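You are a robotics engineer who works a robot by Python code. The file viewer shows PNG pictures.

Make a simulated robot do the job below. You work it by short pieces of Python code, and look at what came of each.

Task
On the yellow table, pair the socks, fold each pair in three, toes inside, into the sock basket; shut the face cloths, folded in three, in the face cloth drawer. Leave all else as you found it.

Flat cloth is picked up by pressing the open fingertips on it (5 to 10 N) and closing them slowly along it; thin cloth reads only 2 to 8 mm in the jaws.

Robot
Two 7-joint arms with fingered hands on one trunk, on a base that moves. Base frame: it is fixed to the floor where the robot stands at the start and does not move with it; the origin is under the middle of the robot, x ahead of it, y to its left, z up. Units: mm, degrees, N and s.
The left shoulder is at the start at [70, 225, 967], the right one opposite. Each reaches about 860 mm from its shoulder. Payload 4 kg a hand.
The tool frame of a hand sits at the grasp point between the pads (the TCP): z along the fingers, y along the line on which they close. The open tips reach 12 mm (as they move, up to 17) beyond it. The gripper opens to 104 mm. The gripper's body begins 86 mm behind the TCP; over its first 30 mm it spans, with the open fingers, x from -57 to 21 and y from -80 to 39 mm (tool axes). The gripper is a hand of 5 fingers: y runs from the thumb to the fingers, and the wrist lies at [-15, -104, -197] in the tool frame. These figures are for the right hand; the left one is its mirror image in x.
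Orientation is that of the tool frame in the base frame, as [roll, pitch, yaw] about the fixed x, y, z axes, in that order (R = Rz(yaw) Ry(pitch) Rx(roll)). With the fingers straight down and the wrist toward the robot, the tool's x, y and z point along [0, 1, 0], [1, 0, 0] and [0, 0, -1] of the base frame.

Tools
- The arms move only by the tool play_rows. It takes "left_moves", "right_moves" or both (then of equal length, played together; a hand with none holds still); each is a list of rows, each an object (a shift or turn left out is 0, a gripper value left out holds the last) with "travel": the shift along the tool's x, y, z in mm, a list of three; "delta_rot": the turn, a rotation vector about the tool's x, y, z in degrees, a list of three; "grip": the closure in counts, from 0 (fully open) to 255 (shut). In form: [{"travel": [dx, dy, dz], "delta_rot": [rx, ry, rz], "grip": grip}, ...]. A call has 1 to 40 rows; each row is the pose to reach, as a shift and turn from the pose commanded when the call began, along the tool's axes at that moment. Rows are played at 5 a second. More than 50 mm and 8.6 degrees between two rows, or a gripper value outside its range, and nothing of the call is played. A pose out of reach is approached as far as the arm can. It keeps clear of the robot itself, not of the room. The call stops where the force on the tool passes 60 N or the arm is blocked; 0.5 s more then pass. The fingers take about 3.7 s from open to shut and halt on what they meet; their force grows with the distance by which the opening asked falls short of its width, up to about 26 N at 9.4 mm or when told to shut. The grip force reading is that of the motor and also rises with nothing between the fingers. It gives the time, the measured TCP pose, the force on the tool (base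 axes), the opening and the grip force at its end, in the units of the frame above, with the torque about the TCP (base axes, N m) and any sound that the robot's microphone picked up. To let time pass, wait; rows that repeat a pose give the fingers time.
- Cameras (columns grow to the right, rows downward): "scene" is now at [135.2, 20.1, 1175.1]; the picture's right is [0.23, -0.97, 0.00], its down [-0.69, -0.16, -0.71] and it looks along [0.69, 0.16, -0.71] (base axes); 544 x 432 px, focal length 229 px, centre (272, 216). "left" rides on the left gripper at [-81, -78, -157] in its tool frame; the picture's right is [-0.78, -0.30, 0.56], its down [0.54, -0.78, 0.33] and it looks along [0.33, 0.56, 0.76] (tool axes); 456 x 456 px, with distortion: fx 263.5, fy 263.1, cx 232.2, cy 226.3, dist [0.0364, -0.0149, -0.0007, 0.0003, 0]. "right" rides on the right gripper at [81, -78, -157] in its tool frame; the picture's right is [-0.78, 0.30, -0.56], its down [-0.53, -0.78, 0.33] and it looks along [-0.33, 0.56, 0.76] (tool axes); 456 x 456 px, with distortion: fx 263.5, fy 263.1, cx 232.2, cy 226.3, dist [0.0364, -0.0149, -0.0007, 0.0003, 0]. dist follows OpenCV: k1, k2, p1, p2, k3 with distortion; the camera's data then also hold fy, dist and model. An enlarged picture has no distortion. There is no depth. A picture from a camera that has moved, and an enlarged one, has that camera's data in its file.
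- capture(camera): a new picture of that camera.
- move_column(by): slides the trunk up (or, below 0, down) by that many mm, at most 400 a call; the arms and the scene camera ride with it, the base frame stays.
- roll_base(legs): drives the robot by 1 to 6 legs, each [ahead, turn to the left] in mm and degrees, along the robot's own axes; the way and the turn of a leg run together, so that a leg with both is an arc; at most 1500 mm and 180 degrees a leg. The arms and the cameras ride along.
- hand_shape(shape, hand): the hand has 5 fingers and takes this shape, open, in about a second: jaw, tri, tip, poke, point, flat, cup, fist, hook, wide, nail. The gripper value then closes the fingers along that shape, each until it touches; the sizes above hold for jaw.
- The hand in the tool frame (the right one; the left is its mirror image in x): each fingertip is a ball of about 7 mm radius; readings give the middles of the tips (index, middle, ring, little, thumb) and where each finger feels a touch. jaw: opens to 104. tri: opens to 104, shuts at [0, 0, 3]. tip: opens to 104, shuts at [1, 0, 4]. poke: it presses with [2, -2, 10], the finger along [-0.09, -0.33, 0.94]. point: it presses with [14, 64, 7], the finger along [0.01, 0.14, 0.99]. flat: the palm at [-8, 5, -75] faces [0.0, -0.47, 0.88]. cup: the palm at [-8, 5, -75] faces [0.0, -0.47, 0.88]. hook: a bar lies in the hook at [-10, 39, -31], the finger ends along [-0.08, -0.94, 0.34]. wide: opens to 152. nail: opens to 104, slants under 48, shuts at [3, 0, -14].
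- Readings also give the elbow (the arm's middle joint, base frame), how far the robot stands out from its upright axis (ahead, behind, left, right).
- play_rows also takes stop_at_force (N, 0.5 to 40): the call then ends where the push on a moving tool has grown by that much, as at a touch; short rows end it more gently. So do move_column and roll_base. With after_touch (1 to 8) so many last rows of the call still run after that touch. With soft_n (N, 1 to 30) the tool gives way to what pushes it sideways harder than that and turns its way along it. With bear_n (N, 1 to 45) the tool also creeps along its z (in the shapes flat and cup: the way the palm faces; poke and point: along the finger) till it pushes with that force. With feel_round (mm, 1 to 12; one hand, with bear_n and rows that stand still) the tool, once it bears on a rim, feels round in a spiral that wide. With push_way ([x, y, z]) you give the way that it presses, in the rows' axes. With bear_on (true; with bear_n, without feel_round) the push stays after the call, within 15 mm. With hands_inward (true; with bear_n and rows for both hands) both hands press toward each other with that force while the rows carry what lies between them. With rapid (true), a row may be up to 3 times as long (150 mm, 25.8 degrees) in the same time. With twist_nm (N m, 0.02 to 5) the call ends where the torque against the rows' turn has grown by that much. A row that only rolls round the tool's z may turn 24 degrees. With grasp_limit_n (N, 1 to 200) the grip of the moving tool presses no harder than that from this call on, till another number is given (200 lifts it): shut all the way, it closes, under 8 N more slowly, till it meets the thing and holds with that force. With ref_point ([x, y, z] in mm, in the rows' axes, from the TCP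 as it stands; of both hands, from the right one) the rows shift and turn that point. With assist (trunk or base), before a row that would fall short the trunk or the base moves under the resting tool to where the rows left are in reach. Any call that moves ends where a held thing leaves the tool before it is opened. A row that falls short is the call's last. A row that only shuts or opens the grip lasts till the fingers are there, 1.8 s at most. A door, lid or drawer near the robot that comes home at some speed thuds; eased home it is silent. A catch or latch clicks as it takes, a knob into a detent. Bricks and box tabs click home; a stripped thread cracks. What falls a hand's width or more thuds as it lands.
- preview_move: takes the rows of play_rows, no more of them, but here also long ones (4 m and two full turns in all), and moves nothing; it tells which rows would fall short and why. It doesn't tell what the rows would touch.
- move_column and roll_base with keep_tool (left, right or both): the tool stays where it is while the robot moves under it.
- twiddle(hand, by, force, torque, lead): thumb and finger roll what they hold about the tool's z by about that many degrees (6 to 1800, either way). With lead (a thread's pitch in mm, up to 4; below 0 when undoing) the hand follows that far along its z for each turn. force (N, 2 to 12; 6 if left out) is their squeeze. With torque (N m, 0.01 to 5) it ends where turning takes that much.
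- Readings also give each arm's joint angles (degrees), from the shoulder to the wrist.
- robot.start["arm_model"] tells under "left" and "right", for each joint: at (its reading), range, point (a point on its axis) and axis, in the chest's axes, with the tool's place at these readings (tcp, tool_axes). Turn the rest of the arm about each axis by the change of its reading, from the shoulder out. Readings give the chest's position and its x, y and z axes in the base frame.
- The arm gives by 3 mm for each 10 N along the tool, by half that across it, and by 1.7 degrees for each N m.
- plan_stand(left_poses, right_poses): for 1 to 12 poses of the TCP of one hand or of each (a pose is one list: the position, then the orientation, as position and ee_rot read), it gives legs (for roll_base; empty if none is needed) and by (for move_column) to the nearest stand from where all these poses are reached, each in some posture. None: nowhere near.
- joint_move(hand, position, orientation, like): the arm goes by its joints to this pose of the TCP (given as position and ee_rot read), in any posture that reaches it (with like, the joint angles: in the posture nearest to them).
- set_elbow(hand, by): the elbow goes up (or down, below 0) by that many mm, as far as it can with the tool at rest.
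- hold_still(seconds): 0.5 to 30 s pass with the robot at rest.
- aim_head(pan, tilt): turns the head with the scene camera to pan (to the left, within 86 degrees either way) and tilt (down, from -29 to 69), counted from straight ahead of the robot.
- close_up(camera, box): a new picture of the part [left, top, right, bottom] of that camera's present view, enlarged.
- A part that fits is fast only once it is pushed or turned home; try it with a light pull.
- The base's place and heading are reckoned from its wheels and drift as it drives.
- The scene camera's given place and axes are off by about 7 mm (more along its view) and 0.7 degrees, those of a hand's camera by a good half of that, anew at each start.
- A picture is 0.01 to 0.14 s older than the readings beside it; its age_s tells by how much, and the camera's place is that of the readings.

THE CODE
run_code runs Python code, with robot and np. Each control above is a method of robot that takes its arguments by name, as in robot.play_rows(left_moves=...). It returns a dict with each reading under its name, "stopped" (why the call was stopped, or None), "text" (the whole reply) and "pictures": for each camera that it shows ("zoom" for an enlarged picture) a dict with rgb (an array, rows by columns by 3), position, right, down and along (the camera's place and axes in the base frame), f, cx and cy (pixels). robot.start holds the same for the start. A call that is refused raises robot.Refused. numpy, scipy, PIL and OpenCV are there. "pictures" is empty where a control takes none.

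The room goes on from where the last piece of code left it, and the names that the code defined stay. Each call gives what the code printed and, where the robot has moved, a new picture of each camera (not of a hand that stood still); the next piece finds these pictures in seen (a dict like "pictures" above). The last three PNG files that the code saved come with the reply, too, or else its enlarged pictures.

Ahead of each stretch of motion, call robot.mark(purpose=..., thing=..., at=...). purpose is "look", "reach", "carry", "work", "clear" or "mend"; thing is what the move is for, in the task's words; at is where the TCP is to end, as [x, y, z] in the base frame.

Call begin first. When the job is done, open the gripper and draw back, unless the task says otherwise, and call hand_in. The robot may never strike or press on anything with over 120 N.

Request:
begin()

```text
The code runs in /workdir/runs/start0.
clock: 0.0
left_position: [449.2, 416.3, 878.7]
left_ee_rot: [-179.9, 0.0, 90.0]
left_ft_force: [0.0, 0.0, 0.0]
left_wrist_torque: [0.0, 0.0, 0.0]
left_opening: 103.8
left_grasp_force: 0.1
left_shape: jaw
left_fingertips: [[-6.0, 58.7, 3.1], [10.8, 58.9, 4.0], [27.1, 60.7, 0.5], [42.8, 57.7, -19.2], [-0.2, -59.2, 2.3]]
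left_joint angles: [24.4, 69.6, 11.3, 118.8, 71.5, -97.7, 23.3]
left_elbow: [134.0, 536.0, 874.0]
right_position: [564.6, -42.0, 916.0]
right_ee_rot: [-180.0, 0.0, 90.0]
right_ft_force: [0.0, 0.0, 0.0]
right_wrist_torque: [0.0, 0.0, 0.0]
right_opening: 103.7
right_grasp_force: 0.1
right_shape: jaw
right_fingertips: [[7.0, 58.7, 2.5], [-11.6, 59.2, 3.7], [-27.9, 59.4, -0.2], [-42.9, 57.2, -19.1], [0.5, -59.1, 2.0]]
right_joint angles: [97.6, 23.5, -73.4, 98.3, -116.2, 97.2, -110.8]
right_elbow: [377.0, -339.0, 1013.0]
trunk travel left (down, up): [-462.0, 478.0]
robot x, y, heading: [-0.3, 1.7, -0.0]
stands out: [640.0, 270.0, 610.0, 410.0]
chest position: [0.2, 0.2, 966.7]
chest axes: [[1.0, -0.0001, -0.0002], [0.0001, 1.0, -0.0002], [0.0002, 0.0002, 1.0]]
head pan, tilt: [13.2, 44.9]
at 0 s; pictures: scene, right, left
```

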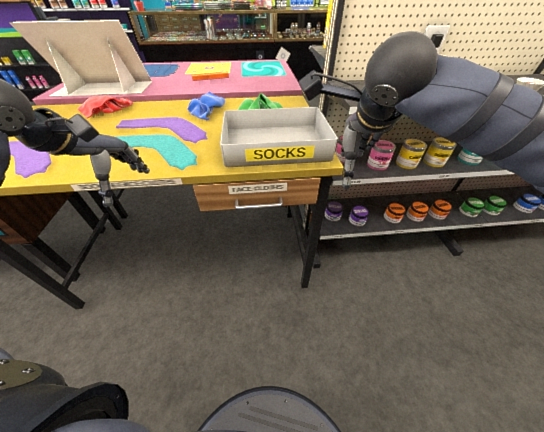

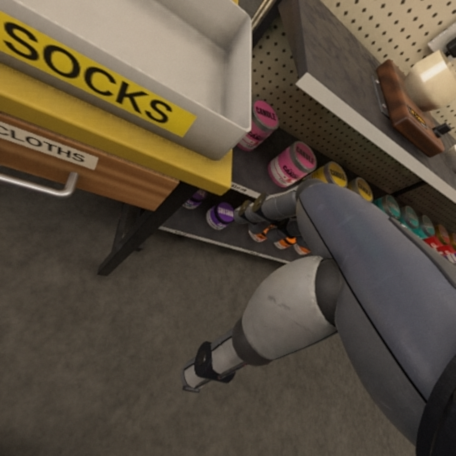

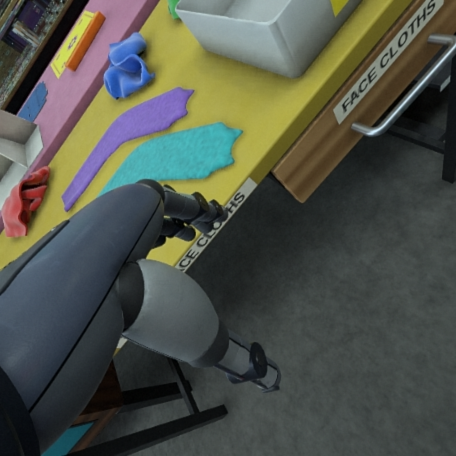

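```python
from PIL import Image
import json
print(robot.start.keys())
p=robot.start['pictures']['scene']
print({k:v for k,v in p.items() if k!='rgb'})
r=robot.close_up(camera='scene', box=[0,60,180,220])
Image.fromarray(r['pictures']['zoom']['rgb']).save('a.png'); print(r['pictures']['zoom']['rgb'].shape, {k:v for k,v in r['pictures']['zoom'].items() if k!='rgb'})
r=robot.close_up(camera='scene', box=[160,60,350,230])
Image.fromarray(r['pictures']['zoom']['rgb']).save('b.png')
print(robot.start['arm_model'])
```

```text
dict_keys(['stopped', 'text', 'clock', 'left_position', 'left_ee_rot', 'left_ft_force', 'left_wrist_torque', 'left_opening', 'left_grasp_force', 'left_shape', 'left_fingertips', 'left_joint angles', 'left_elbow', 'right_position', 'right_ee_rot', 'right_ft_force', 'right_wrist_torque', 'right_opening', 'right_grasp_force', 'right_shape', 'right_fingertips', 'right_joint angles', 'right_elbow', 'trunk travel left (down, up)', 'robot x, y, heading', 'stands out', 'chest position', 'chest axes', 'head pan, tilt', 'pictures', 'arm_model'])
{'position': array([ 135.2,   20.1, 1175.1]), 'right': array([ 2.284e-01, -9.736e-01,  1.000e-04]), 'down': array([-0.6873, -0.1613, -0.7083]), 'along': array([ 0.6896,  0.1617, -0.7059]), 'f': 229.1, 'cx': 272.0, 'cy': 216.0, 'age_s': 0.034}
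(432, 544, 3) {'position': array([ 135.2,   20.1, 1175.1]), 'right': array([ 2.284e-01, -9.736e-01,  1.000e-04]), 'down': array([-0.6873, -0.1613, -0.7083]), 'along': array([ 0.6896,  0.1617, -0.7059]), 'f': 618.7, 'cx': 734.4, 'cy': 421.2, 'age_s': 0.034}
{'left': {'at': [24.4, 69.62, 11.27, 118.79, 71.54, -97.69, 23.28], 'range': [[-66.0, 170.0], [-23.0, 147.0], [-147.0, 147.0], [2.0, 144.0], [-164.0, 164.0], [-115.0, 115.0], [-172.0, 172.0]], 'point': [[69.8, 154.8, 0.1], [69.8, 224.8, 0.1], [84.1, 317.7, -31.3], [133.7, 535.6, -93.1], [208.3, 513.8, -28.2], [344.7, 431.2, 109.6], [377.7, 431.1, 65.7]], 'axis': [[0.0, -1.0, -0.0002], [0.9106, -0.0001, 0.4133], [-0.1439, -0.9374, 0.317], [0.5578, -0.3414, -0.7565], [-0.647, 0.3919, -0.654], [-0.3164, -0.9184, -0.2373], [-0.6009, 0.0005, 0.7993]], 'slides': [False, False, False, False, False, False, False], 'tcp': [448.9, 416.1, -87.7], 'tool_axes': [[0.0006, 1.0, -0.0002], [1.0, -0.0006, -0.0011], [-0.0011, -0.0002, -1.0]]}, 'right': {'at': [97.57, 23.53, -73.44, 98.3, -116.17, 97.16, -110.84], 'range': [[-66.0, 170.0], [-23.0, 147.0], [-147.0, 147.0], [2.0, 144.0], [-164.0, 164.0], [-115.0, 115.0], [-172.0, 172.0]], 'point': [[69.8, -155.2, 0.1], [69.8, -225.2, 0.0], [159.8, -264.7, 12.0], [376.6, -339.3, 46.6], [416.1, -252.7, 80.9], [459.7, -57.2, 146.7], [492.8, -57.2, 102.8]], 'axis': [[0.0, -1.0, -0.0002], [0.1319, 0.0002, -0.9913], [0.9089, -0.3992, 0.1209], [-0.2392, -0.2614, 0.9351], [0.2068, 0.9273, 0.3121], [-0.746, 0.3559, -0.5629], [0.6023, 0.0, -0.7983]], 'slides': [False, False, False, False, False, False, False], 'tcp': [564.3, -42.2, -50.5], 'tool_axes': [[0.0001, 1.0, 0.0], [1.0, -0.0001, 0.0006], [0.0006, 0.0, -1.0]]}}
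at 0 s; pictures: a.png, b.png
```

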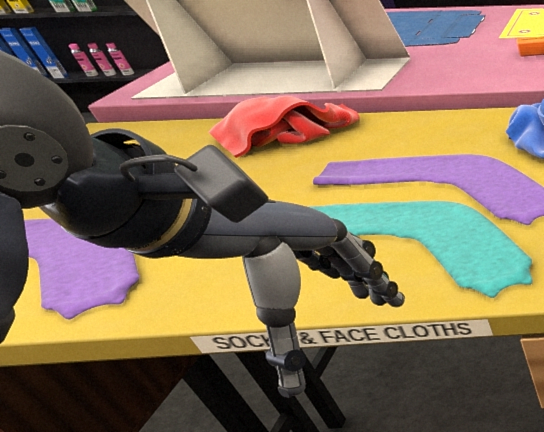

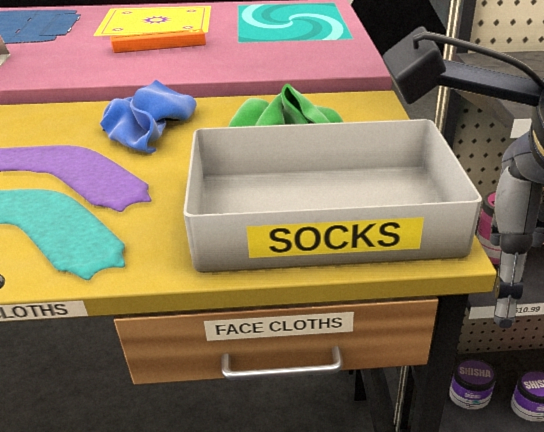

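```python
import cv2
from scipy.spatial.transform import Rotation as Rot
np.set_printoptions(precision=1,suppress=True,linewidth=160)
def ray(p,u,v):
    if 'dist' in p and p.get('dist') is not None:
        K=np.array([[p['f'],0,p['cx']],[0,p.get('fy',p['f']),p['cy']],[0,0,1.]])
        x,y=cv2.undistortPoints(np.array([[[u,v]]],float),K,np.array(p['dist'],float))[0,0]
    else:
        x=(u-p['cx'])/p['f']; y=(v-p['cy'])/p.get('fy',p['f'])
    d=x*np.array(p['right'])+y*np.array(p['down'])+np.array(p['along'])
    return np.array(p['position'],float),d/np.linalg.norm(d)
def onz(p,u,v,z):
    o,d=ray(p,u,v); return o+d*(z-o[2])/d[2]
def tri(*obs):
    A=np.zeros((3,3));b=np.zeros(3);rs=[]
    for p,u,v in obs:
        o,d=ray(p,u,v);M=np.eye(3)-np.outer(d,d);A+=M;b+=M@o;rs.append((o,M))
    X=np.linalg.solve(A,b)
    return X,[round(float(np.linalg.norm(M@(X-o))),1) for o,M in rs]
def proj(p,X):
    X=np.atleast_2d(np.array(X,float))-np.array(p['position'])
    c=np.stack([X@np.array(p['right']),X@np.array(p['down']),X@np.array(p['along'])],1)
    x=c[:,0]/c[:,2];y=c[:,1]/c[:,2]
    if p.get('dist') is not None:
        k1,k2,p1,p2,k3=p['dist'];r2=x*x+y*y;s=1+k1*r2+k2*r2**2+k3*r2**3
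        x,y=x*s+2*p1*x*y+p2*(r2+2*x*x),y*s+p1*(r2+2*y*y)+2*p2*x*y
    return np.stack([x*p['f']+p['cx'],y*p.get('fy',p['f'])+p['cy']],1),c[:,2]
S0=robot.start['pictures']
print(S0['right'].keys())
print(tri((S0['scene'],342,164),(S0['right'],231,182)))
print('handle',tri((S0['scene'],237,206),(S0['left'],375,133)))
print('teal',tri((S0['scene'],197,164),(S0['left'],243,131)))
print('purple',tri((S0['scene'],206,140),(S0['left'],194,91)))
robot.mark(purpose='look',thing='yellow table',at=[449,416,879])
r=robot.aim_head(pan=48,tilt=38)
print(r['text'])
```

```text
dict_keys(['position', 'right', 'down', 'along', 'f', 'cx', 'cy', 'fy', 'dist', 'model', 'age_s', 'rgb'])
(array([729.3, -45.1, 821.9]), [1.0, 1.0])
handle (array([607.2, 240.2, 707.1]), [2.0, 2.0])
teal (array([661.5, 373.3, 802.5]), [0.3, 0.3])
purple (array([807.7, 410.8, 807.2]), [3.4, 3.4])
clock: 1.4
left_position: [449.2, 416.3, 878.7]
left_ee_rot: [-179.9, 0.0, 90.0]
left_ft_force: [0.1, 0.0, 0.1]
left_wrist_torque: [0.01, 0.01, 0.0]
left_opening: 103.8
left_grasp_force: 0.0
left_shape: jaw
left_fingertips: [[-6.0, 58.7, 3.1], [10.8, 58.9, 4.0], [27.1, 60.7, 0.5], [42.8, 57.7, -19.2], [-0.2, -59.2, 2.3]]
left_joint angles: [24.4, 69.6, 11.3, 118.8, 71.5, -97.7, 23.3]
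left_elbow: [134.0, 536.0, 874.0]
right_position: [564.6, -42.0, 916.0]
right_ee_rot: [-180.0, 0.0, 90.0]
right_ft_force: [-0.2, 0.1, 0.0]
right_wrist_torque: [-0.02, -0.02, -0.01]
right_opening: 103.7
right_grasp_force: 0.0
right_shape: jaw
right_fingertips: [[7.0, 58.7, 2.5], [-11.6, 59.2, 3.7], [-27.9, 59.4, -0.2], [-42.9, 57.2, -19.1], [0.5, -59.1, 2.0]]
right_joint angles: [97.6, 23.5, -73.4, 98.3, -116.2, 97.2, -110.8]
right_elbow: [377.0, -339.0, 1013.0]
trunk travel left (down, up): [-462.0, 478.0]
robot x, y, heading: [-0.3, 1.7, -0.0]
stands out: [640.0, 270.0, 610.0, 410.0]
chest position: [0.2, 0.2, 966.7]
chest axes: [[1.0, -0.0001, -0.0001], [0.0001, 1.0, -0.0002], [0.0001, 0.0002, 1.0]]
head pan, tilt: [47.9, 37.9]
at 1 s; pictures: scene
```

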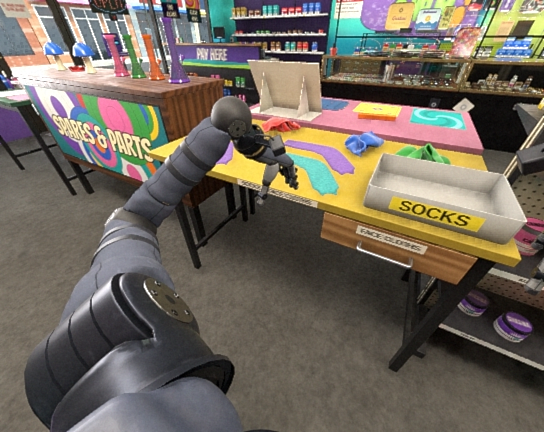

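```python
P1=seen['scene']
r=robot.close_up(camera='scene', box=[135,100,315,243])
Z1=r['pictures']['zoom'];Image.fromarray(Z1['rgb']).save('a.png')
r=robot.close_up(camera='scene', box=[300,110,544,304])
Z2=r['pictures']['zoom'];Image.fromarray(Z2['rgb']).save('b.png')
for z in (790,805):
    print(z)
    for n,(u,v) in dict(fl=(150,152),fr=(520,257),br=(485,155),teal=(335,192),red=(281,127),blue=(364,148)).items():
        print(n,onz(P1,u,v,z))
    for n,(u,v) in dict(fr=(343,166),f0=(0,187),br=(305,96),b1=(35,105)).items():
        print(n,onz(S0['scene'],u,v,z))
```

```text
790
fl [ 362.  1142.8  790. ]
fr [771.7 -47.2 790. ]
br [1411.8  150.8  790. ]
teal [689.8 403.  790. ]
red [1034.1 1014.1  790. ]
blue [1099.5  538.7  790. ]
fr [771.1 -53.1 790. ]
f0 [451.  856.1 790. ]
br [1380.   141.9  790. ]
b1 [ 969.8 1343.7  790. ]
805
fl [ 352.6 1102.1  805. ]
fr [746.7 -42.8 805. ]
br [1362.6  147.7  805. ]
teal [668.  390.3 805. ]
red [999.2 978.3 805. ]
blue [1062.1  520.9  805. ]
fr [746.4 -50.3 805. ]
f0 [438.7 823.5 805. ]
br [1331.5  137.2  805. ]
b1 [ 937.3 1292.1  805. ]
at 1 s; pictures: a.png, b.png
```

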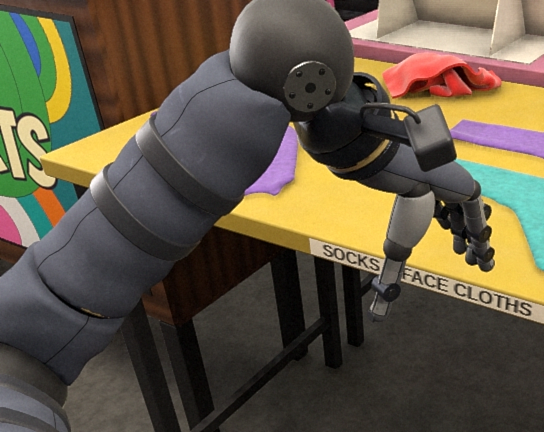

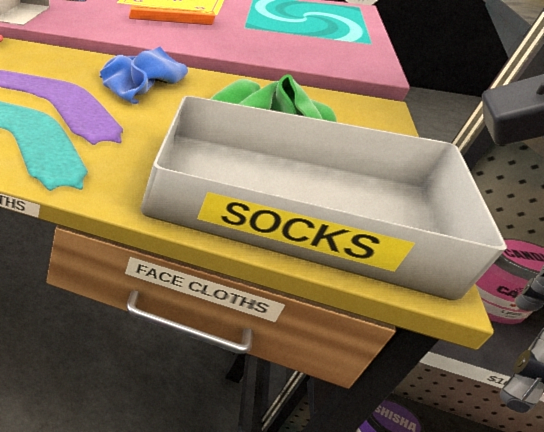

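```python
robot.mark(purpose='reach',thing='socks on the yellow table',at=[464,983,1128])
r=robot.move_column(by=250)
print(r['stopped'])
r=robot.roll_base(legs=[[0,68.5],[477,0],[0,-49.5]])
print(r['stopped'])
r=robot.aim_head(pan=0,tilt=52)
print(r['text'])
```

```text
None
None
clock: 15.1
left_position: [445.0, 998.5, 1128.4]
left_ee_rot: [-179.9, 0.0, 109.9]
left_ft_force: [-1.1, 0.9, -0.1]
left_wrist_torque: [0.03, -0.49, -0.18]
left_opening: 103.8
left_grasp_force: 0.0
left_shape: jaw
left_fingertips: [[-6.0, 58.7, 3.1], [10.8, 58.9, 4.0], [27.1, 60.7, 0.5], [42.8, 57.7, -19.2], [-0.2, -59.2, 2.3]]
left_joint angles: [24.1, 69.6, 11.5, 118.9, 71.5, -97.7, 23.3]
left_elbow: [108.0, 1003.0, 1123.0]
right_position: [710.2, 607.2, 1166.0]
right_ee_rot: [180.0, 0.0, 110.0]
right_ft_force: [1.2, 0.3, 0.9]
right_wrist_torque: [0.0, 0.24, 0.1]
right_opening: 103.7
right_grasp_force: 0.2
right_shape: jaw
right_fingertips: [[7.0, 58.7, 2.5], [-11.6, 59.2, 3.7], [-27.9, 59.4, -0.2], [-42.9, 57.2, -19.1], [0.5, -59.1, 2.0]]
right_joint angles: [97.7, 23.6, -73.6, 98.4, -116.0, 97.1, -110.8]
right_elbow: [635.0, 263.0, 1264.0]
trunk travel left (down, up): [-712.0, 228.0]
robot x, y, heading: [164.1, 456.2, 19.9]
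stands out: [640.0, 270.0, 610.0, 410.0]
chest position: [165.6, 454.1, 1216.8]
chest axes: [[0.9398, 0.3417, -0.0001], [-0.3417, 0.9398, -0.0002], [0.0001, 0.0002, 1.0]]
head pan, tilt: [-0.1, 52.0]
at 15 s; pictures: scene, right, left
```

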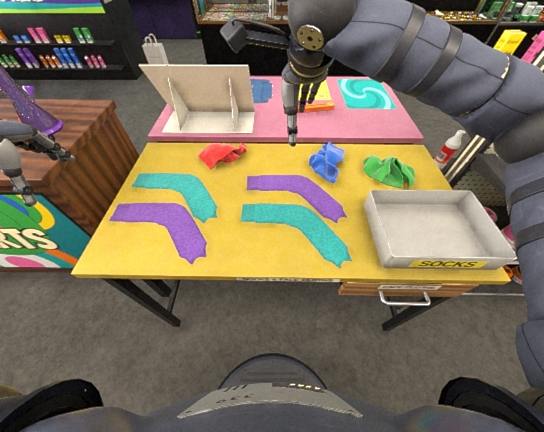

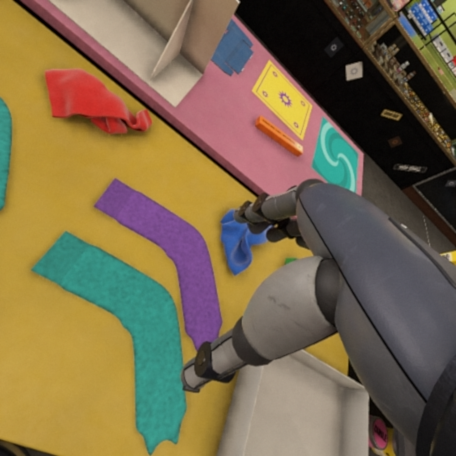

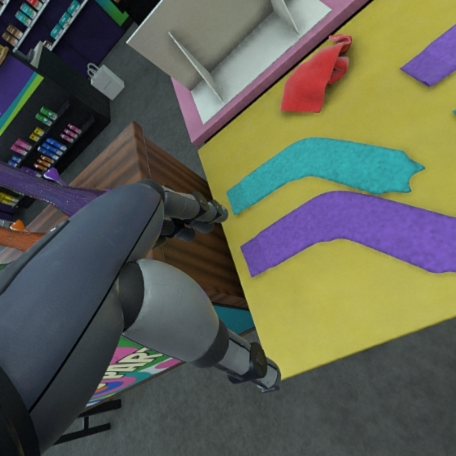

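```python
P2=dict(seen)
def zoom(box,cam='scene',fn=None):
    r=robot.close_up(camera=cam, box=[int(b) for b in box]); z=r['pictures']['zoom']
    if fn: Image.fromarray(z['rgb']).save(fn)
    return z
Za=zoom([90,150,240,269],fn='a.png'); Zb=zoom([225,160,365,271],fn='b.png'); Zc=zoom([290,125,430,236],fn='c.png')
print(tri((P2['scene'],241,220),(P2['right'],32,270)))
print(tri((P2['scene'],243,204),(P2['right'],66,232)))
print(tri((P2['scene'],248,176),(P2['right'],116,179)))
print(tri((P2['scene'],247,190),(P2['right'],95,207),(P2['left'],428,87)))
print(tri((P2['scene'],110,220),(P2['left'],251,277)))
print(tri((P2['scene'],72,275),(P2['left'],282,378)))
print(tri((P2['scene'],147,143),(P2['left'],198,150)))
```

```text
(array([666.1, 742.4, 832.5]), [1.9, 1.9])
(array([738.3, 768.5, 821.6]), [1.0, 1.0])
(array([872.1, 808.1, 823. ]), [0.9, 0.9])
(array([810.3, 786.4, 813.3]), [1.6, 4.2, 3.9])
(array([ 534.3, 1171. ,  797.6]), [4.4, 4.4])
(array([ 346.4, 1115. ,  807.2]), [0.6, 0.6])
(array([ 934.5, 1327.7,  809.9]), [2.9, 2.9])
at 15 s; pictures: a.png, b.png, c.png
```

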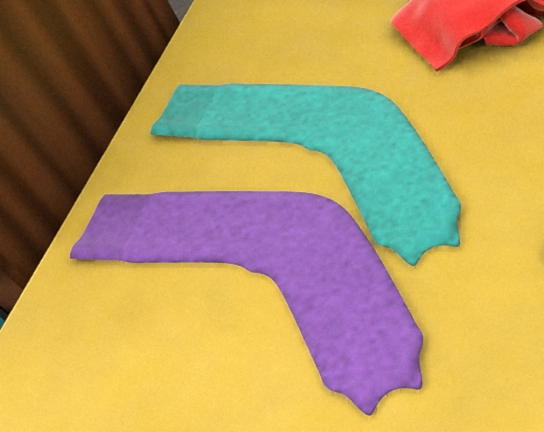

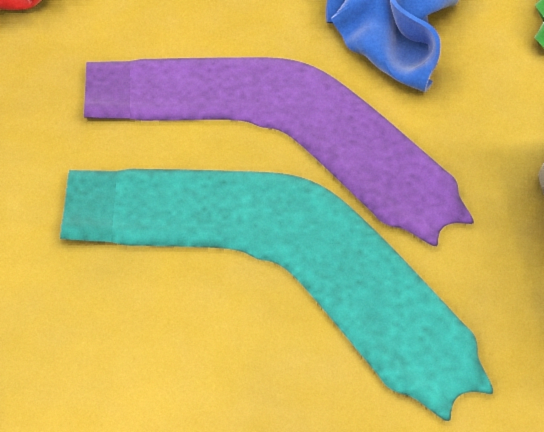

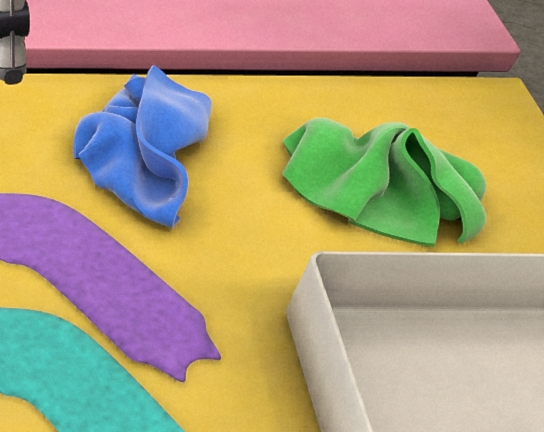

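```python
TH=np.radians(19.6)
RW=np.array([[np.cos(TH),-np.sin(TH),0],[np.sin(TH),np.cos(TH),0],[0,0,1]])
def W2B(p): return np.array(p,float)@RW.T
def B2W(p): return np.array(p,float)@RW
ZT=808.
def ortho(pics,x0,x1,y0,y1,s=1.0,z=None,grid=50,fn=None,marks=None):
    # picture: up = +X(depth), left=+Y ; s px per mm
    z=ZT if z is None else z
    if isinstance(pics,dict): pics=[pics]
    H=int((x1-x0)*s);Wd=int((y1-y0)*s)
    X,Y=np.meshgrid(x1-(np.arange(H)+.5)/s,y1-(np.arange(Wd)+.5)/s,indexing='ij')
    P=W2B(np.stack([X.ravel(),Y.ravel(),np.full(X.size,z)],1))
    out=np.zeros((H,Wd,3),np.uint8)
    for p in pics:
        uv,d=proj(p,P);h,w=p['rgb'].shape[:2]
        u=(uv[:,0]-.5).reshape(H,Wd).astype(np.float32);v=(uv[:,1]-.5).reshape(H,Wd).astype(np.float32)
        im=cv2.remap(np.ascontiguousarray(p['rgb']),u,v,cv2.INTER_CUBIC)
        m=(u>=1)&(u<=w-2)&(v>=1)&(v<=h-2)&(d.reshape(H,Wd)>0)
        out[m]=im[m]
    raw=out.copy()
    if grid:
        ov=out.copy()
        for x in np.arange(np.ceil(x0/grid)*grid,x1,grid):
            r=int((x1-x)*s);cv2.line(ov,(0,r),(Wd,r),(0,0,0),1)
        for y in np.arange(np.ceil(y0/grid)*grid,y1,grid):
            c=int((y1-y)*s);cv2.line(ov,(c,0),(c,H),(0,0,0),1)
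        out=cv2.addWeighted(ov,.25,out,.75,0)
        for x in np.arange(np.ceil(x0/grid)*grid,x1,grid):
            cv2.putText(out,str(int(x)),(2,int((y0*0+x1-x)*s)-2),cv2.FONT_HERSHEY_SIMPLEX,.4,(255,255,255),1,cv2.LINE_AA)
        for y in np.arange(np.ceil(y0/grid)*grid,y1,grid):
            cv2.putText(out,str(int(y)),(int((y1-y)*s)+2,H-4),cv2.FONT_HERSHEY_SIMPLEX,.4,(255,255,255),1,cv2.LINE_AA)
    if marks is not None:
        for m in marks:
            cv2.drawMarker(out,(int((y1-m[1])*s),int((x1-m[0])*s)),(255,0,0),cv2.MARKER_CROSS,10,1)
    if fn: Image.fromarray(out).save(fn)
    return raw
def tiles(x0,x1,y0,y1,bw=130,z=None):
    z=ZT if z is None else z
    p=robot.capture(camera='scene')['pictures']['scene']
    uv,_=proj(p,W2B([[x0,y0,z],[x0,y1,z],[x1,y0,z],[x1,y1,z]]))
    a=np.maximum(uv.min(0)-3,0);b=np.minimum(uv.max(0)+3,[544,432])
    bh=bw*432/544
    nx=max(1,int(np.ceil((b[0]-a[0]-6)/(bw-6))));ny=max(1,int(np.ceil((b[1]-a[1]-6)/(bh-6))))
    out=[p]
    for i in range(nx):
        for j in range(ny):
            l=a[0]+(i*(b[0]-a[0]-bw)/(nx-1) if nx>1 else (b[0]-a[0]-bw)/2); t=a[1]+(j*(b[1]-a[1]-bh)/(ny-1) if ny>1 else (b[1]-a[1]-bh)/2)
            l=min(max(l,0),544-bw);t=min(max(t,0),432-bh)
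            out.append(zoom([l,t,l+bw,t+bh]))
    return out
print(B2W([164.1,456.2,0]))
T0=tiles(660,1360,-320,980,bw=140)
o=ortho(T0,640,1380,-350,1000,s=1.0,fn='a.png')
```

```text
[307.6 374.7   0. ]
at 15 s; pictures: a.png
```

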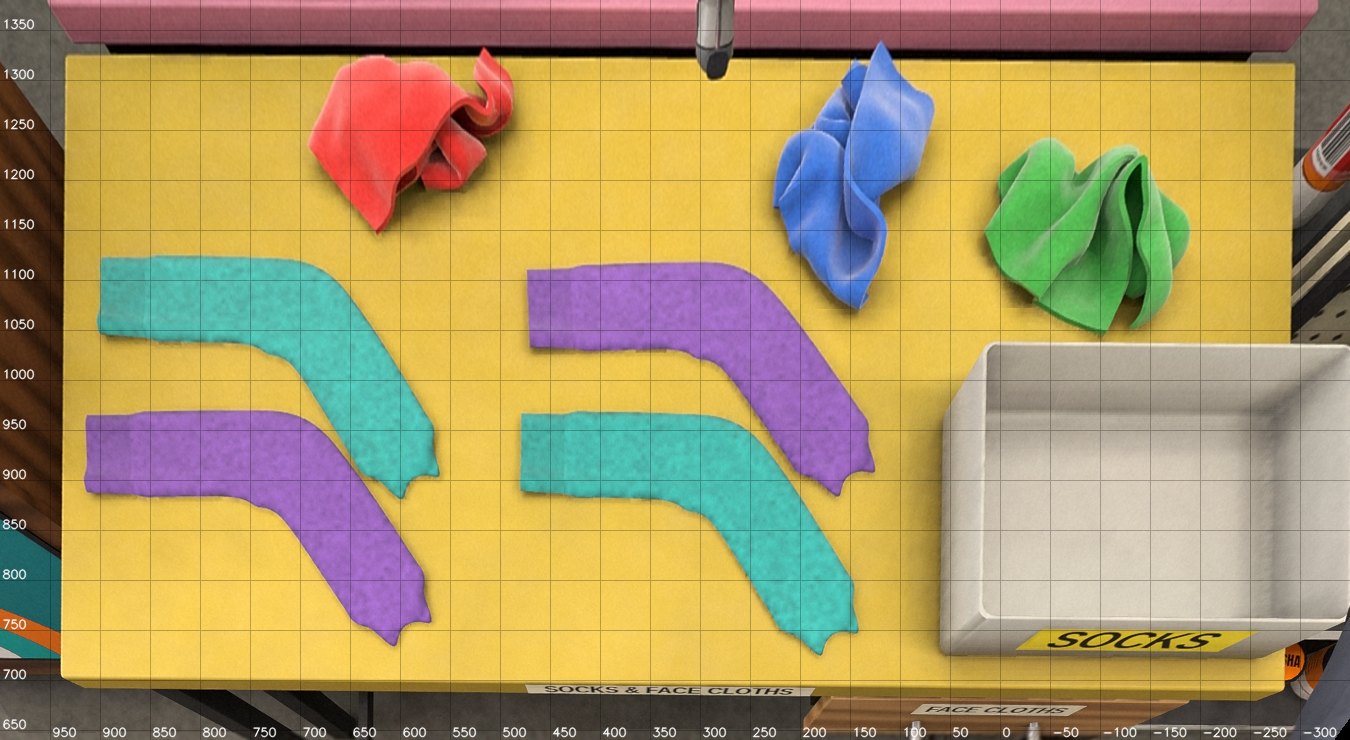

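```python
X,e=tri((P2['scene'],120,100),(P2['left'],134,121)); print('counter corner',B2W(X),e)
print('counter edge near',B2W(onz(P2['scene'],0,199,X[2])),B2W(onz(P2['scene'],60,150,X[2])))
print('vase base',B2W(onz(P2['scene'],45,127,X[2])))
for z in (150,250,350): print('base front',z,B2W(onz(P2['scene'],272,353,z))-[307.6,0,0])
AM=robot.start['arm_model']
def fk(side,q,full=False):
    m=AM[side];R=np.eye(3);t=np.zeros(3);pts=[];axs=[]
    for i in range(7):
        p=np.array(m['point'][i]);a=np.array(m['axis'][i]);a=a/np.linalg.norm(a)
        pts.append(R@p+t);axs.append(R@a)
        Ri=Rot.from_rotvec(a*np.radians(q[i]-m['at'][i])).as_matrix()
        t=R@(p-Ri@p)+t;R=R@Ri
    P=R@np.array(m['tcp'])+t;Rt=R@np.array(m['tool_axes']).T
    return (P,Rt,np.array(pts),np.array(axs)) if full else (P,Rt)
for s in ('left','right'):
    P,Rt,pts,axs=fk(s,AM[s]['at'],True)
    print(s,np.linalg.norm(pts[3]-pts[1]),np.linalg.norm(pts[5]-pts[3]),np.linalg.norm(pts[5]-pts[1]))
    print([round(float(np.linalg.norm(fk(s,[0,0,0,e,0,0,0],True)[2][5]-fk(s,[0,0,0,e,0,0,0],True)[2][1]))) for e in (2,10,20,40,60,90,120,144)])
    print(fk(s,[0]*7,True)[2],fk(s,[0]*7,True)[3])
zoom([0,50,160,290],fn='a.png');zoom([60,250,480,432],fn='b.png')
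```

```text
counter corner [1441.8 1037.   946.1] [4.1, 4.1]
counter edge near [ 859.5 1124.7  946.1] [1080.7 1086.6  946.1]
vase base [1220.2 1223.1  946.1]
base front 150 [288.6 373.7 150. ]
base front 250 [276.1 373.7 250. ]
base front 350 [263.7 373.6 350. ]
left 330.7054429549051 310.6568042068289 360.7786301875431
[641, 641, 637, 615, 574, 481, 355, 237]
[[  69.8  154.8    0.1]
 [  69.8  224.8    0.1]
 [  69.8  224.8  -99. ]
 [  89.9  224.8 -330. ]
 [  69.9  224.9 -429.3]
 [  69.9  224.9 -640. ]
 [  69.9  224.9 -694.9]] [[ 0. -1. -0.]
 [ 1. -0.  0.]
 [-0. -0.  1.]
 [-0. -1. -0.]
 [-0. -0.  1.]
 [-0. -1. -0.]
 [-0. -0.  1.]]
right 330.6306247158602 310.65419681697523 449.18470588389357
[641, 641, 637, 615, 574, 481, 355, 237]
[[  69.8 -155.2    0.1]
 [  69.7 -225.2    0.1]
 [  69.8 -225.1  -98.9]
 [  89.9 -225.1 -329.9]
 [  69.9 -225.  -429.1]
 [  69.9 -225.  -639.9]
 [  70.  -225.  -694.9]] [[ 0. -1. -0.]
 [-1.  0. -0.]
 [ 0.  0. -1.]
 [ 0. -1. -0.]
 [ 0.  0. -1.]
 [ 0. -1. -0.]
 [ 0.  0. -1.]]
at 15 s; pictures: a.png, b.png
```

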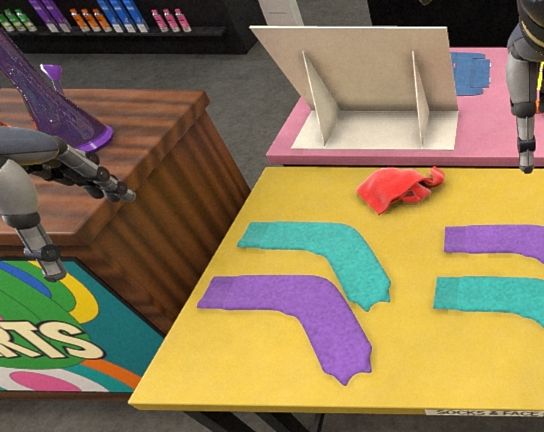

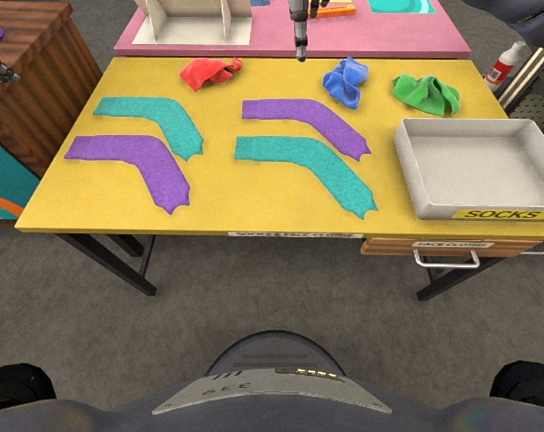

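```python
robot.mark(purpose='reach',thing='socks',at=[float(v) for v in W2B([1015,488,1166])])
r=robot.roll_base(legs=[[0,47.2],[210,0],[0,-47.5]])
print(r['stopped'])
r=robot.aim_head(pan=0,tilt=60)
ST=r
print(r['text'])
print(B2W(r['robot x, y, heading'][:2]+[0]) if isinstance(r['robot x, y, heading'],list) else B2W(list(r['robot x, y, heading'][:2])+[0]))
T1=tiles(690,1340,60,960,bw=140)
o=ortho(T1,660,1360,-100,1000,s=1.2,fn='a.png')
```

```text
None
clock: 22.2
left_position: [525.9, 1192.3, 1128.4]
left_ee_rot: [-179.9, 0.0, 110.0]
left_ft_force: [0.7, 0.3, 1.3]
left_wrist_torque: [-0.18, 0.07, -0.02]
left_opening: 103.8
left_grasp_force: 0.1
left_shape: jaw
left_fingertips: [[-6.0, 58.7, 3.1], [10.8, 58.9, 4.0], [27.1, 60.7, 0.5], [42.8, 57.7, -19.2], [-0.2, -59.2, 2.3]]
left_joint angles: [23.9, 69.6, 11.7, 118.9, 71.6, -97.7, 23.2]
left_elbow: [189.0, 1196.0, 1123.0]
right_position: [792.0, 800.6, 1165.9]
right_ee_rot: [180.0, 0.0, 110.0]
right_ft_force: [0.2, -0.2, 1.0]
right_wrist_torque: [-0.01, -0.02, 0.19]
right_opening: 103.7
right_grasp_force: 0.0
right_shape: jaw
right_fingertips: [[7.0, 58.7, 2.5], [-11.6, 59.2, 3.7], [-27.9, 59.4, -0.2], [-42.9, 57.2, -19.1], [0.5, -59.1, 2.0]]
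right_joint angles: [97.7, 23.7, -73.7, 98.4, -116.0, 97.0, -110.8]
right_elbow: [717.0, 457.0, 1264.0]
trunk travel left (down, up): [-712.0, 228.0]
robot x, y, heading: [245.8, 647.1, 20.3]
stands out: [640.0, 270.0, 610.0, 410.0]
chest position: [247.4, 647.5, 1216.8]
chest axes: [[0.9395, 0.3425, -0.0001], [-0.3425, 0.9395, -0.0002], [0.0, 0.0003, 1.0]]
head pan, tilt: [-0.1, 60.0]
[448.6 527.2   0. ]
at 22 s; pictures: scene, right, left, a.png
```

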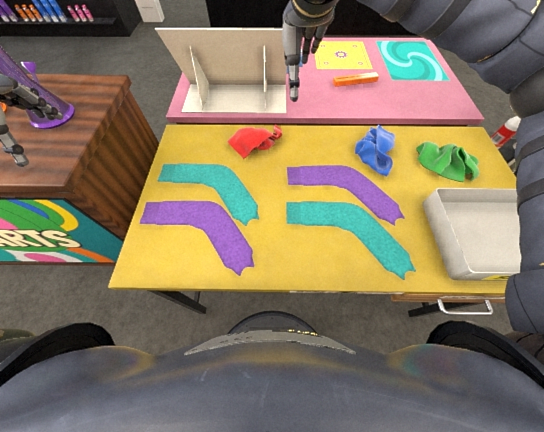

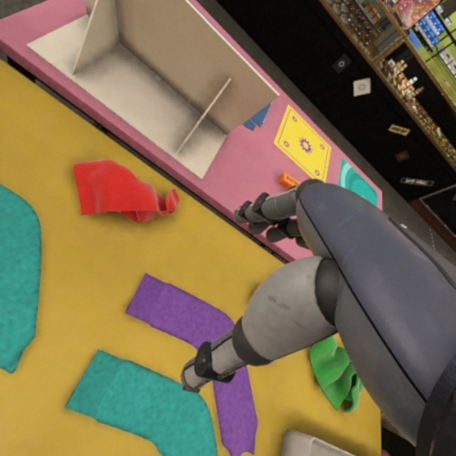

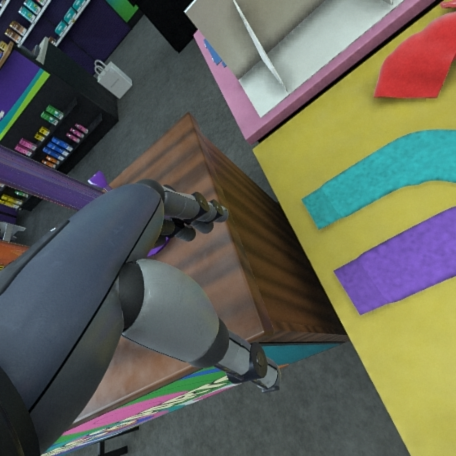

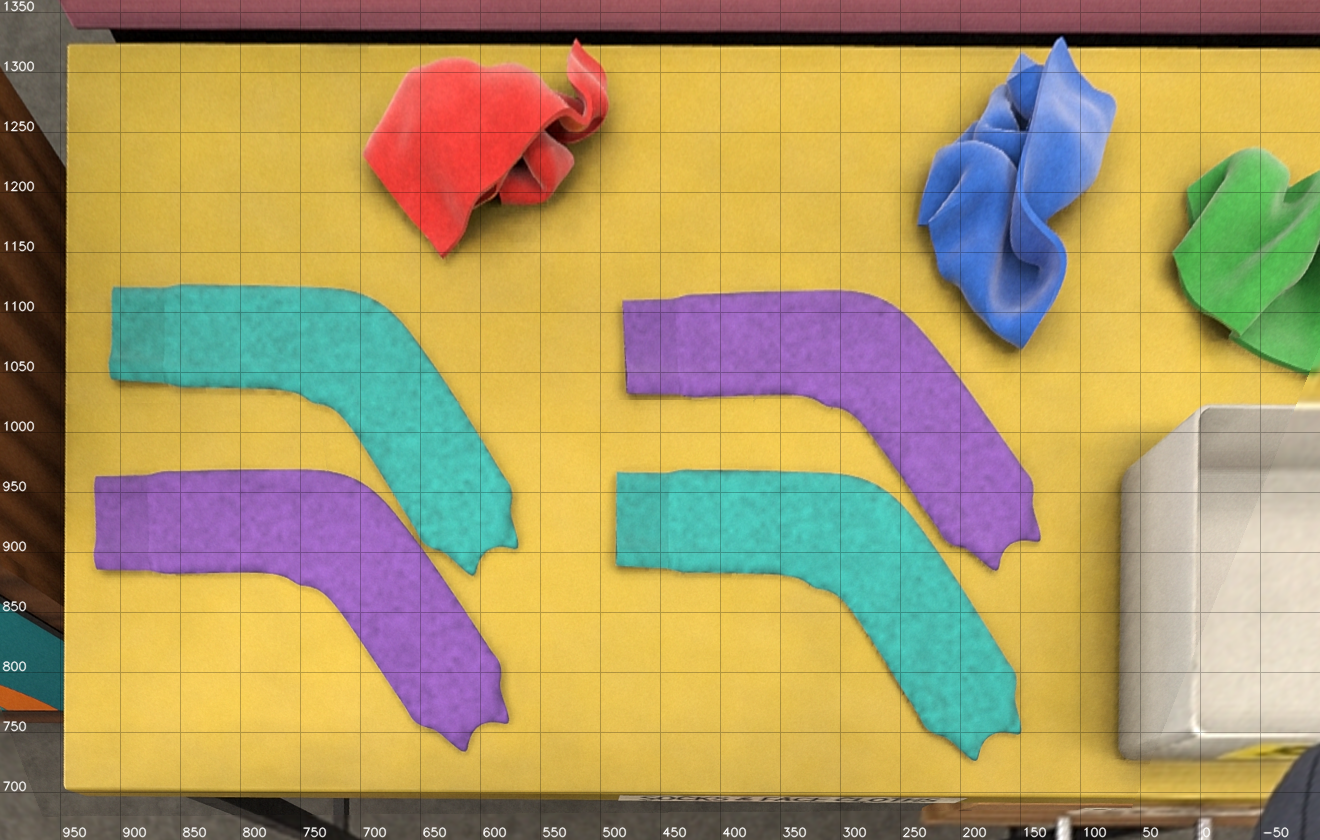

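```python
from scipy.spatial.transform import Slerp
from scipy.interpolate import PchipInterpolator
R0=np.array([[0,1,0],[1,0,0],[0,0,-1.]])
def Rz(a): return Rot.from_euler('z',a,degrees=True).as_matrix()
def Rx(a): return Rot.from_euler('x',a,degrees=True).as_matrix()
def Ry(a): return Rot.from_euler('y',a,degrees=True).as_matrix()
def ori(yaw,tilt=0,side=0):
    # W frame. yaw: heading of tool y. tilt>0: fingers point toward +y (wrist lower). side: turn about tool y
    return Rz(yaw)@R0@Rx(-tilt)@Ry(side)
GR={'left':0,'right':0}
def G(op): return int(round(np.clip(255*(1-op/104.),0,255)))
def cur(side,st=None):
    st=st or ST
    return B2W(st[side+'_position']), RW.T@Rot.from_euler('xyz',st[side+'_ee_rot'],degrees=True).as_matrix()
def show(r=None):
    r=r or ST
    print('t',r['clock'],'stopped:',r['stopped'])
    for s in ('left','right'):
        p,R=cur(s,r)
        print(' ',s,p,'yaw %.0f'%np.degrees(np.arctan2(-R[0,0],R[1,0])),'z',np.round(R[:,2],2).tolist(),'F',B2W(r[s+'_ft_force']),'open',r[s+'_opening'],'gf',r[s+'_grasp_force'],'q',np.round(r[s+'_joint angles']).astype(int).tolist())
    for l in r['text'].split('\n'):
        if any(k in l.lower() for k in ('touch','sound','short','note','slip','left the')): print('  >',l)
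def mkrow(side,p,R,g):
    p0,Rr=cur(side)
    d={'travel':[float(v) for v in Rr.T@(np.array(p,float)-p0)],'delta_rot':[float(v) for v in Rot.from_matrix(Rr.T@R).as_rotvec(degrees=True)]}
    if g is not None: d['grip']=int(round(g))
    return d
def path(W,step=40,rstep=7.5,smooth=True,minrows=1,ease=True):
    # W: {side:[(p,R,g),...]} same count per side -> {side:[(p,R,g)]} sampled
    sides=list(W);n=len(W[sides[0]]);K={}
    for s in sides:
        p0,Rr=cur(s);P=[p0];Rs=[Rr];Gs=[GR[s]]
        for w in W[s]:
            P.append(np.array(w[0],float) if w[0] is not None else P[-1]);Rs.append(w[1] if len(w)>1 and w[1] is not None else Rs[-1]);Gs.append(w[2] if len(w)>2 and w[2] is not None else Gs[-1])
        K[s]=(np.array(P),Rot.from_matrix(np.array(Rs)),np.array(Gs,float))
    dur=np.array([max([max(np.linalg.norm(K[s][0][i+1]-K[s][0][i])/step,np.degrees((K[s][1][i].inv()*K[s][1][i+1]).magnitude())/rstep,abs(K[s][2][i+1]-K[s][2][i])/14.) for s in sides]+[1e-3]) for i in range(n)])
    t=np.r_[0,np.cumsum(dur)]
    N=max(minrows,int(np.ceil(t[-1]))+(1 if ease and t[-1]>2 else 0))
    while True:
        w=np.ones(N)
        if ease and N>3: w[0]=w[-1]=.5
        ts=np.minimum(np.cumsum(w)/w.sum()*t[-1],t[-1]);out={};ok=True
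        for s in sides:
            P,Rs,Gs=K[s]
            pp=PchipInterpolator(t,P)(ts) if (smooth and n>1) else np.stack([np.interp(ts,t,P[:,k]) for k in range(3)],1)
            rr=Slerp(t,Rs)(ts);gg=np.interp(ts,t,Gs)
            if np.linalg.norm(np.diff(np.vstack([P[:1],pp]),axis=0),axis=1).max()>48: ok=False
            ra=Rot.concatenate([Rs[0],rr])
            if np.degrees((ra[:-1].inv()*ra[1:]).magnitude()).max()>8.3: ok=False
            out[s]=[(pp[i],rr[i].as_matrix(),gg[i]) for i in range(N)]
        if ok: return out
        N+=1
def play(S,**kw):
    global ST
    n=len(next(iter(S.values())))
    for a in range(0,n,40):
        args={s+'_moves':[mkrow(s,*w) for w in S[s][a:a+40]] for s in S}
        ST=robot.play_rows(**args,**kw)
        for s in S:
            g=S[s][min(n,a+40)-1][2]
            if g is not None: GR[s]=int(round(g))
        if ST['stopped']: break
    return ST
def go(L=None,R=None,step=40,rstep=7.5,smooth=True,hold=0,minrows=1,quiet=False,**kw):
    W={}
    if L: W['left']=L
    if R: W['right']=R
    S=path(W,step,rstep,smooth,minrows)
    for s in S: S[s]+= [S[s][-1]]*hold
    r=play(S,**kw)
    if not quiet or r['stopped']: show(r)
    return r
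def prev(L=None,R=None):
    args={}
    for s,Wp in (('left',L),('right',R)):
        if Wp: args[s+'_moves']=[mkrow(s,w[0],w[1],None) for w in Wp]
    r=robot.preview_move(**args);print(r['text']);return r
def mark(purpose,thing,at): robot.mark(purpose=purpose,thing=thing,at=[round(float(v),1) for v in W2B(at)])
print(ori(0,20)[:,2], cur('left'),cur('right'))
b=np.array([-0.825,-0.566,0]);
cA=np.array([1082,908-38,812.]);tA=np.array([893,588,812.])-b*52
sh=np.array([-155,-420.5,0]);up=np.array([0,0,1.])
for yl in (-90,-70):
    RL=ori(yl);RR=ori(34.5)
    prev(L=[(cA+60*up,RL),(cA,RL),(cA+200*up,RL),(cA+sh+[130,-80,200],RL),(cA+sh,RL)],R=[(tA+60*up,RR),(tA,RR),(tA+200*up,RR),(tA+sh+[130,-80,200],RR),(tA+sh,RR)])
```

```text
[ 0.3  0.  -0.9] (array([ 895.4,  946.8, 1128.4]), array([[-0.,  1., -0.],
       [ 1.,  0., -0.],
       [-0., -0., -1.]])) (array([1014.7,  488.5, 1165.9]), array([[-0.,  1.,  0.],
       [ 1.,  0.,  0.],
       [ 0.,  0., -1.]]))
left hand would fall short: row 2 (row 2: joint 4 at its end (1 is at the shoulder); short by 39.0 mm and 0.0 degrees; another posture of the arm reaches the last pose; with assist the robot looks for a place from which the rows are in reach)
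right hand would fall short: row 4, 5 (row 4: joint 7 at its end (1 is at the shoulder); short by 118.0 mm and 0.0 degrees; another posture of the arm reaches the last pose; with assist the robot looks for a place from which the rows are in reach)
left fingertips at the last pose, as now bent (base frame): [[736.0, 677.0, 809.0], [753.0, 682.0, 808.0], [768.0, 686.0, 812.0], [782.0, 694.0, 831.0], [703.0, 789.0, 810.0]]
right fingertips at the last pose, as now bent (base frame): [[699.0, 497.0, 809.0], [713.0, 488.0, 808.0], [727.0, 478.0, 812.0], [738.0, 468.0, 831.0], [635.0, 399.0, 810.0]]
right hand would fall short: row 4, 5 (row 4: joint 7 at its end (1 is at the shoulder); short by 118.0 mm and 0.0 degrees; another posture of the arm reaches the last pose; with assist the robot looks for a place from which the rows are in reach)
left fingertips at the last pose, as now bent (base frame): [[755.0, 685.0, 809.0], [769.0, 695.0, 808.0], [781.0, 705.0, 812.0], [792.0, 717.0, 831.0], [685.0, 779.0, 810.0]]
right fingertips at the last pose, as now bent (base frame): [[699.0, 497.0, 809.0], [713.0, 488.0, 808.0], [727.0, 478.0, 812.0], [738.0, 468.0, 831.0], [635.0, 399.0, 810.0]]
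at 22 s; pictures: scene
```

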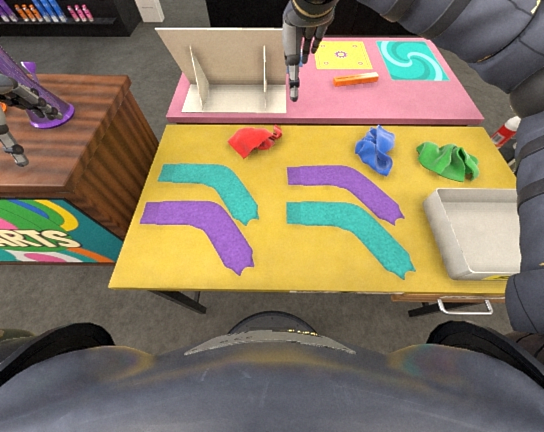

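```python
from scipy.optimize import least_squares
LIM=np.array(AM['left']['range'])
def chest(st=None):
    st=st or ST
    return B2W(st['chest position']),RW.T@np.array(st['chest axes']).T
def ik(side,p,R,q0,ch=None,wreg=0.02,wlim=1.0):
    c,Rc=ch or chest()
    pc=Rc.T@(np.array(p,float)-c);Rt=Rc.T@R
    mid=LIM.mean(1);half=(LIM[:,1]-LIM[:,0])/2
    def f(q):
        P,Rq=fk(side,q)
        x=(q-mid)/half
        return np.r_[P-pc,200*Rot.from_matrix(Rq@Rt.T).as_rotvec(),wreg*(q-q0),wlim*x**6]
    s=least_squares(f,np.clip(q0,LIM[:,0]+1,LIM[:,1]-1),bounds=(LIM[:,0],LIM[:,1]),max_nfev=80)
    e=f(s.x);q=s.x
    pts=fk(side,q,True)[2]
    return q,np.linalg.norm(e[:6]),np.minimum(q-LIM[:,0],LIM[:,1]-q).min(),Rc@pts[3]+c
def chk(side,poses,q0=None,ch=None):
    q=np.array(q0 if q0 is not None else ST[side+'_joint angles'],float)
    for p,R in poses:
        q,e,m,el=ik(side,p,R,q,ch)
        print(side,np.round(p),'q',np.round(q).astype(int),'err %.1f margin %.0f'%(e,m),'elbow',np.round(el))
RL=ori(-70);RR=ori(34.5)
qR=[60,45,-30,100,64,-97,60]
chk('right',[(tA+60*up,RR),(tA,RR),(tA+200*up,RR),(tA+sh+[130,-80,200],RR),(tA+sh,RR),([940,180,812],RR),([790,624,812],RR),([980,700,900],RR),([860,-100,900],ori(0)),([860,-100,900],ori(-40))],qR)
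chk('left',[(cA+60*up,RL),(cA,RL),(cA+200*up,RL),(cA+sh+[130,-80,200],RL),(cA+sh,RL),([1071,440,812],RL),([924,883,812],RL),([924,883,812],ori(-90)),([900,700,812],ori(-110))])
```

```text
right [936. 617. 872.] q [ 50  13 -72 100  27 -75  44] err 0.0 margin 36 elbow [ 777.  251. 1014.]
right [936. 617. 812.] q [ 46  13 -75  94  23 -67  44] err 0.0 margin 36 elbow [760. 251. 994.]
right [ 936.  617. 1012.] q [ 65  10 -65 106  42 -90  46] err 0.0 margin 25 elbow [ 823.  263. 1086.]
right [ 911.  117. 1012.] q [ 13  49  20 109  72 -98 -24] err 0.0 margin 17 elbow [ 591.   50. 1015.]
right [781. 197. 812.] q [-28  24  25 126  56 -76 -38] err 0.0 margin 18 elbow [401. 158. 945.]
right [940 180 812] q [  4  28  11 100  51 -79 -38] err 0.0 margin 36 elbow [564. 145. 929.]
right [790 624 812] q [ -8  -9 -45 115 -16 -78   4] err 0.0 margin 14 elbow [492. 366. 894.]
right [980 700 900] q [ 36 -17 -42  80   5 -81  15] err 0.0 margin 6 elbow [718. 411. 974.]
right [ 860 -100  900] q [  7  37  49  87  46 -91 -39] err 0.0 margin 24 elbow [567.  93. 965.]
right [ 860 -100  900] q [ 10  26  48 100  14 -89  -4] err 0.0 margin 26 elbow [588. 146. 933.]
left [1082.  870.  872.] q [ 52  30 -17  47  68 -89 -78] err 0.0 margin 26 elbow [ 756.  913. 1052.]
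left [1082.  870.  812.] q [ 51  27 -18  36  68 -82 -86] err 0.0 margin 33 elbow [ 761.  899. 1046.]
left [1082.  870. 1012.] q [ 63  35 -23  55  75 -99 -65] err 0.0 margin 16 elbow [ 769.  937. 1107.]
left [1057.  370. 1012.] q [ 68 -11 -46  54  56 -77 -22] err 0.0 margin 12 elbow [ 823.  677. 1112.]
left [927. 450. 812.] q [ 36  10 -54  90  45 -67 -16] err 0.0 margin 33 elbow [719. 796. 957.]
left [1071  440  812] q [ 53  -5 -48  45  58 -59 -42] err 0.0 margin 18 elbow [ 790.  712. 1032.]
left [924 883 812] q [ 16  51 -16  86  87 -75 -68] err 0.0 margin 40 elbow [ 592. 1006. 1018.]
left [924 883 812] q [ 25  49 -23  77  89 -87 -87] err 0.0 margin 28 elbow [ 629.  997. 1023.]
left [900 700 812] q [ 31  36 -38  90  82 -89 -78] err 0.0 margin 26 elbow [674. 935. 990.]
at 22 s; pictures: none, as the robot has not moved
```

```python
def eul(R): return [float(v) for v in Rot.from_matrix(RW@R).as_euler('xyz',degrees=True)]
def jm(side,p,R,like):
    global ST
    ST=robot.joint_move(hand=side,position=[float(v) for v in W2B(p)],orientation=eul(R),like=[float(v) for v in like]);show();return ST
mark('reach','teal sock',tA)
jm('right',tA+140*up,RR,[52,20,-58,104,42,-82,40])
g=G(50)
go(L=[(cA+[-20,10,130],RL,g),(cA+35*up,RL,g)],R=[(tA+70*up,RR,g),(tA+35*up,RR,g)],step=42)
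print(ST['left_fingertips'],ST['right_fingertips'])
```

```text
t 26.8 stopped: None
  left [ 895.5  946.8 1128.4] yaw 0 z [-0.0, -0.0, -1.0] F [0.  0.1 0.8] open 103.8 gf 0.1 q [24, 70, 12, 119, 72, -98, 23]
  right [936.1 617.9 951.7] yaw 35 z [-0.0, -0.0, -1.0] F [ 1.3 -0.5  2.3] open 103.8 gf 0.0 q [59, 12, -69, 105, 36, -84, 46]
t 30.0 stopped: None
  left [1081.7  869.3  847.3] yaw -70 z [0.0, 0.0, -1.0] F [0.4 1.4 1.6] open 49.4 gf 0.0 q [52, 32, -27, 44, 76, -83, -79]
  right [935.7 617.9 847.8] yaw 35 z [0.0, -0.0, -1.0] F [ 0.3 -1.2  0.8] open 50.0 gf 0.0 q [51, 13, -76, 98, 27, -71, 46]
[[-5.4, 31.9, 3.8], [10.7, 31.8, 4.3], [26.7, 32.8, -0.5], [42.4, 35.3, -12.0], [0.3, -32.3, 2.8]] [[5.5, 32.0, 3.7], [-10.5, 32.3, 3.5], [-27.2, 33.5, 0.4], [-42.6, 35.3, -12.0], [-0.4, -33.3, 2.8]]
at 30 s; pictures: scene, right, left
```

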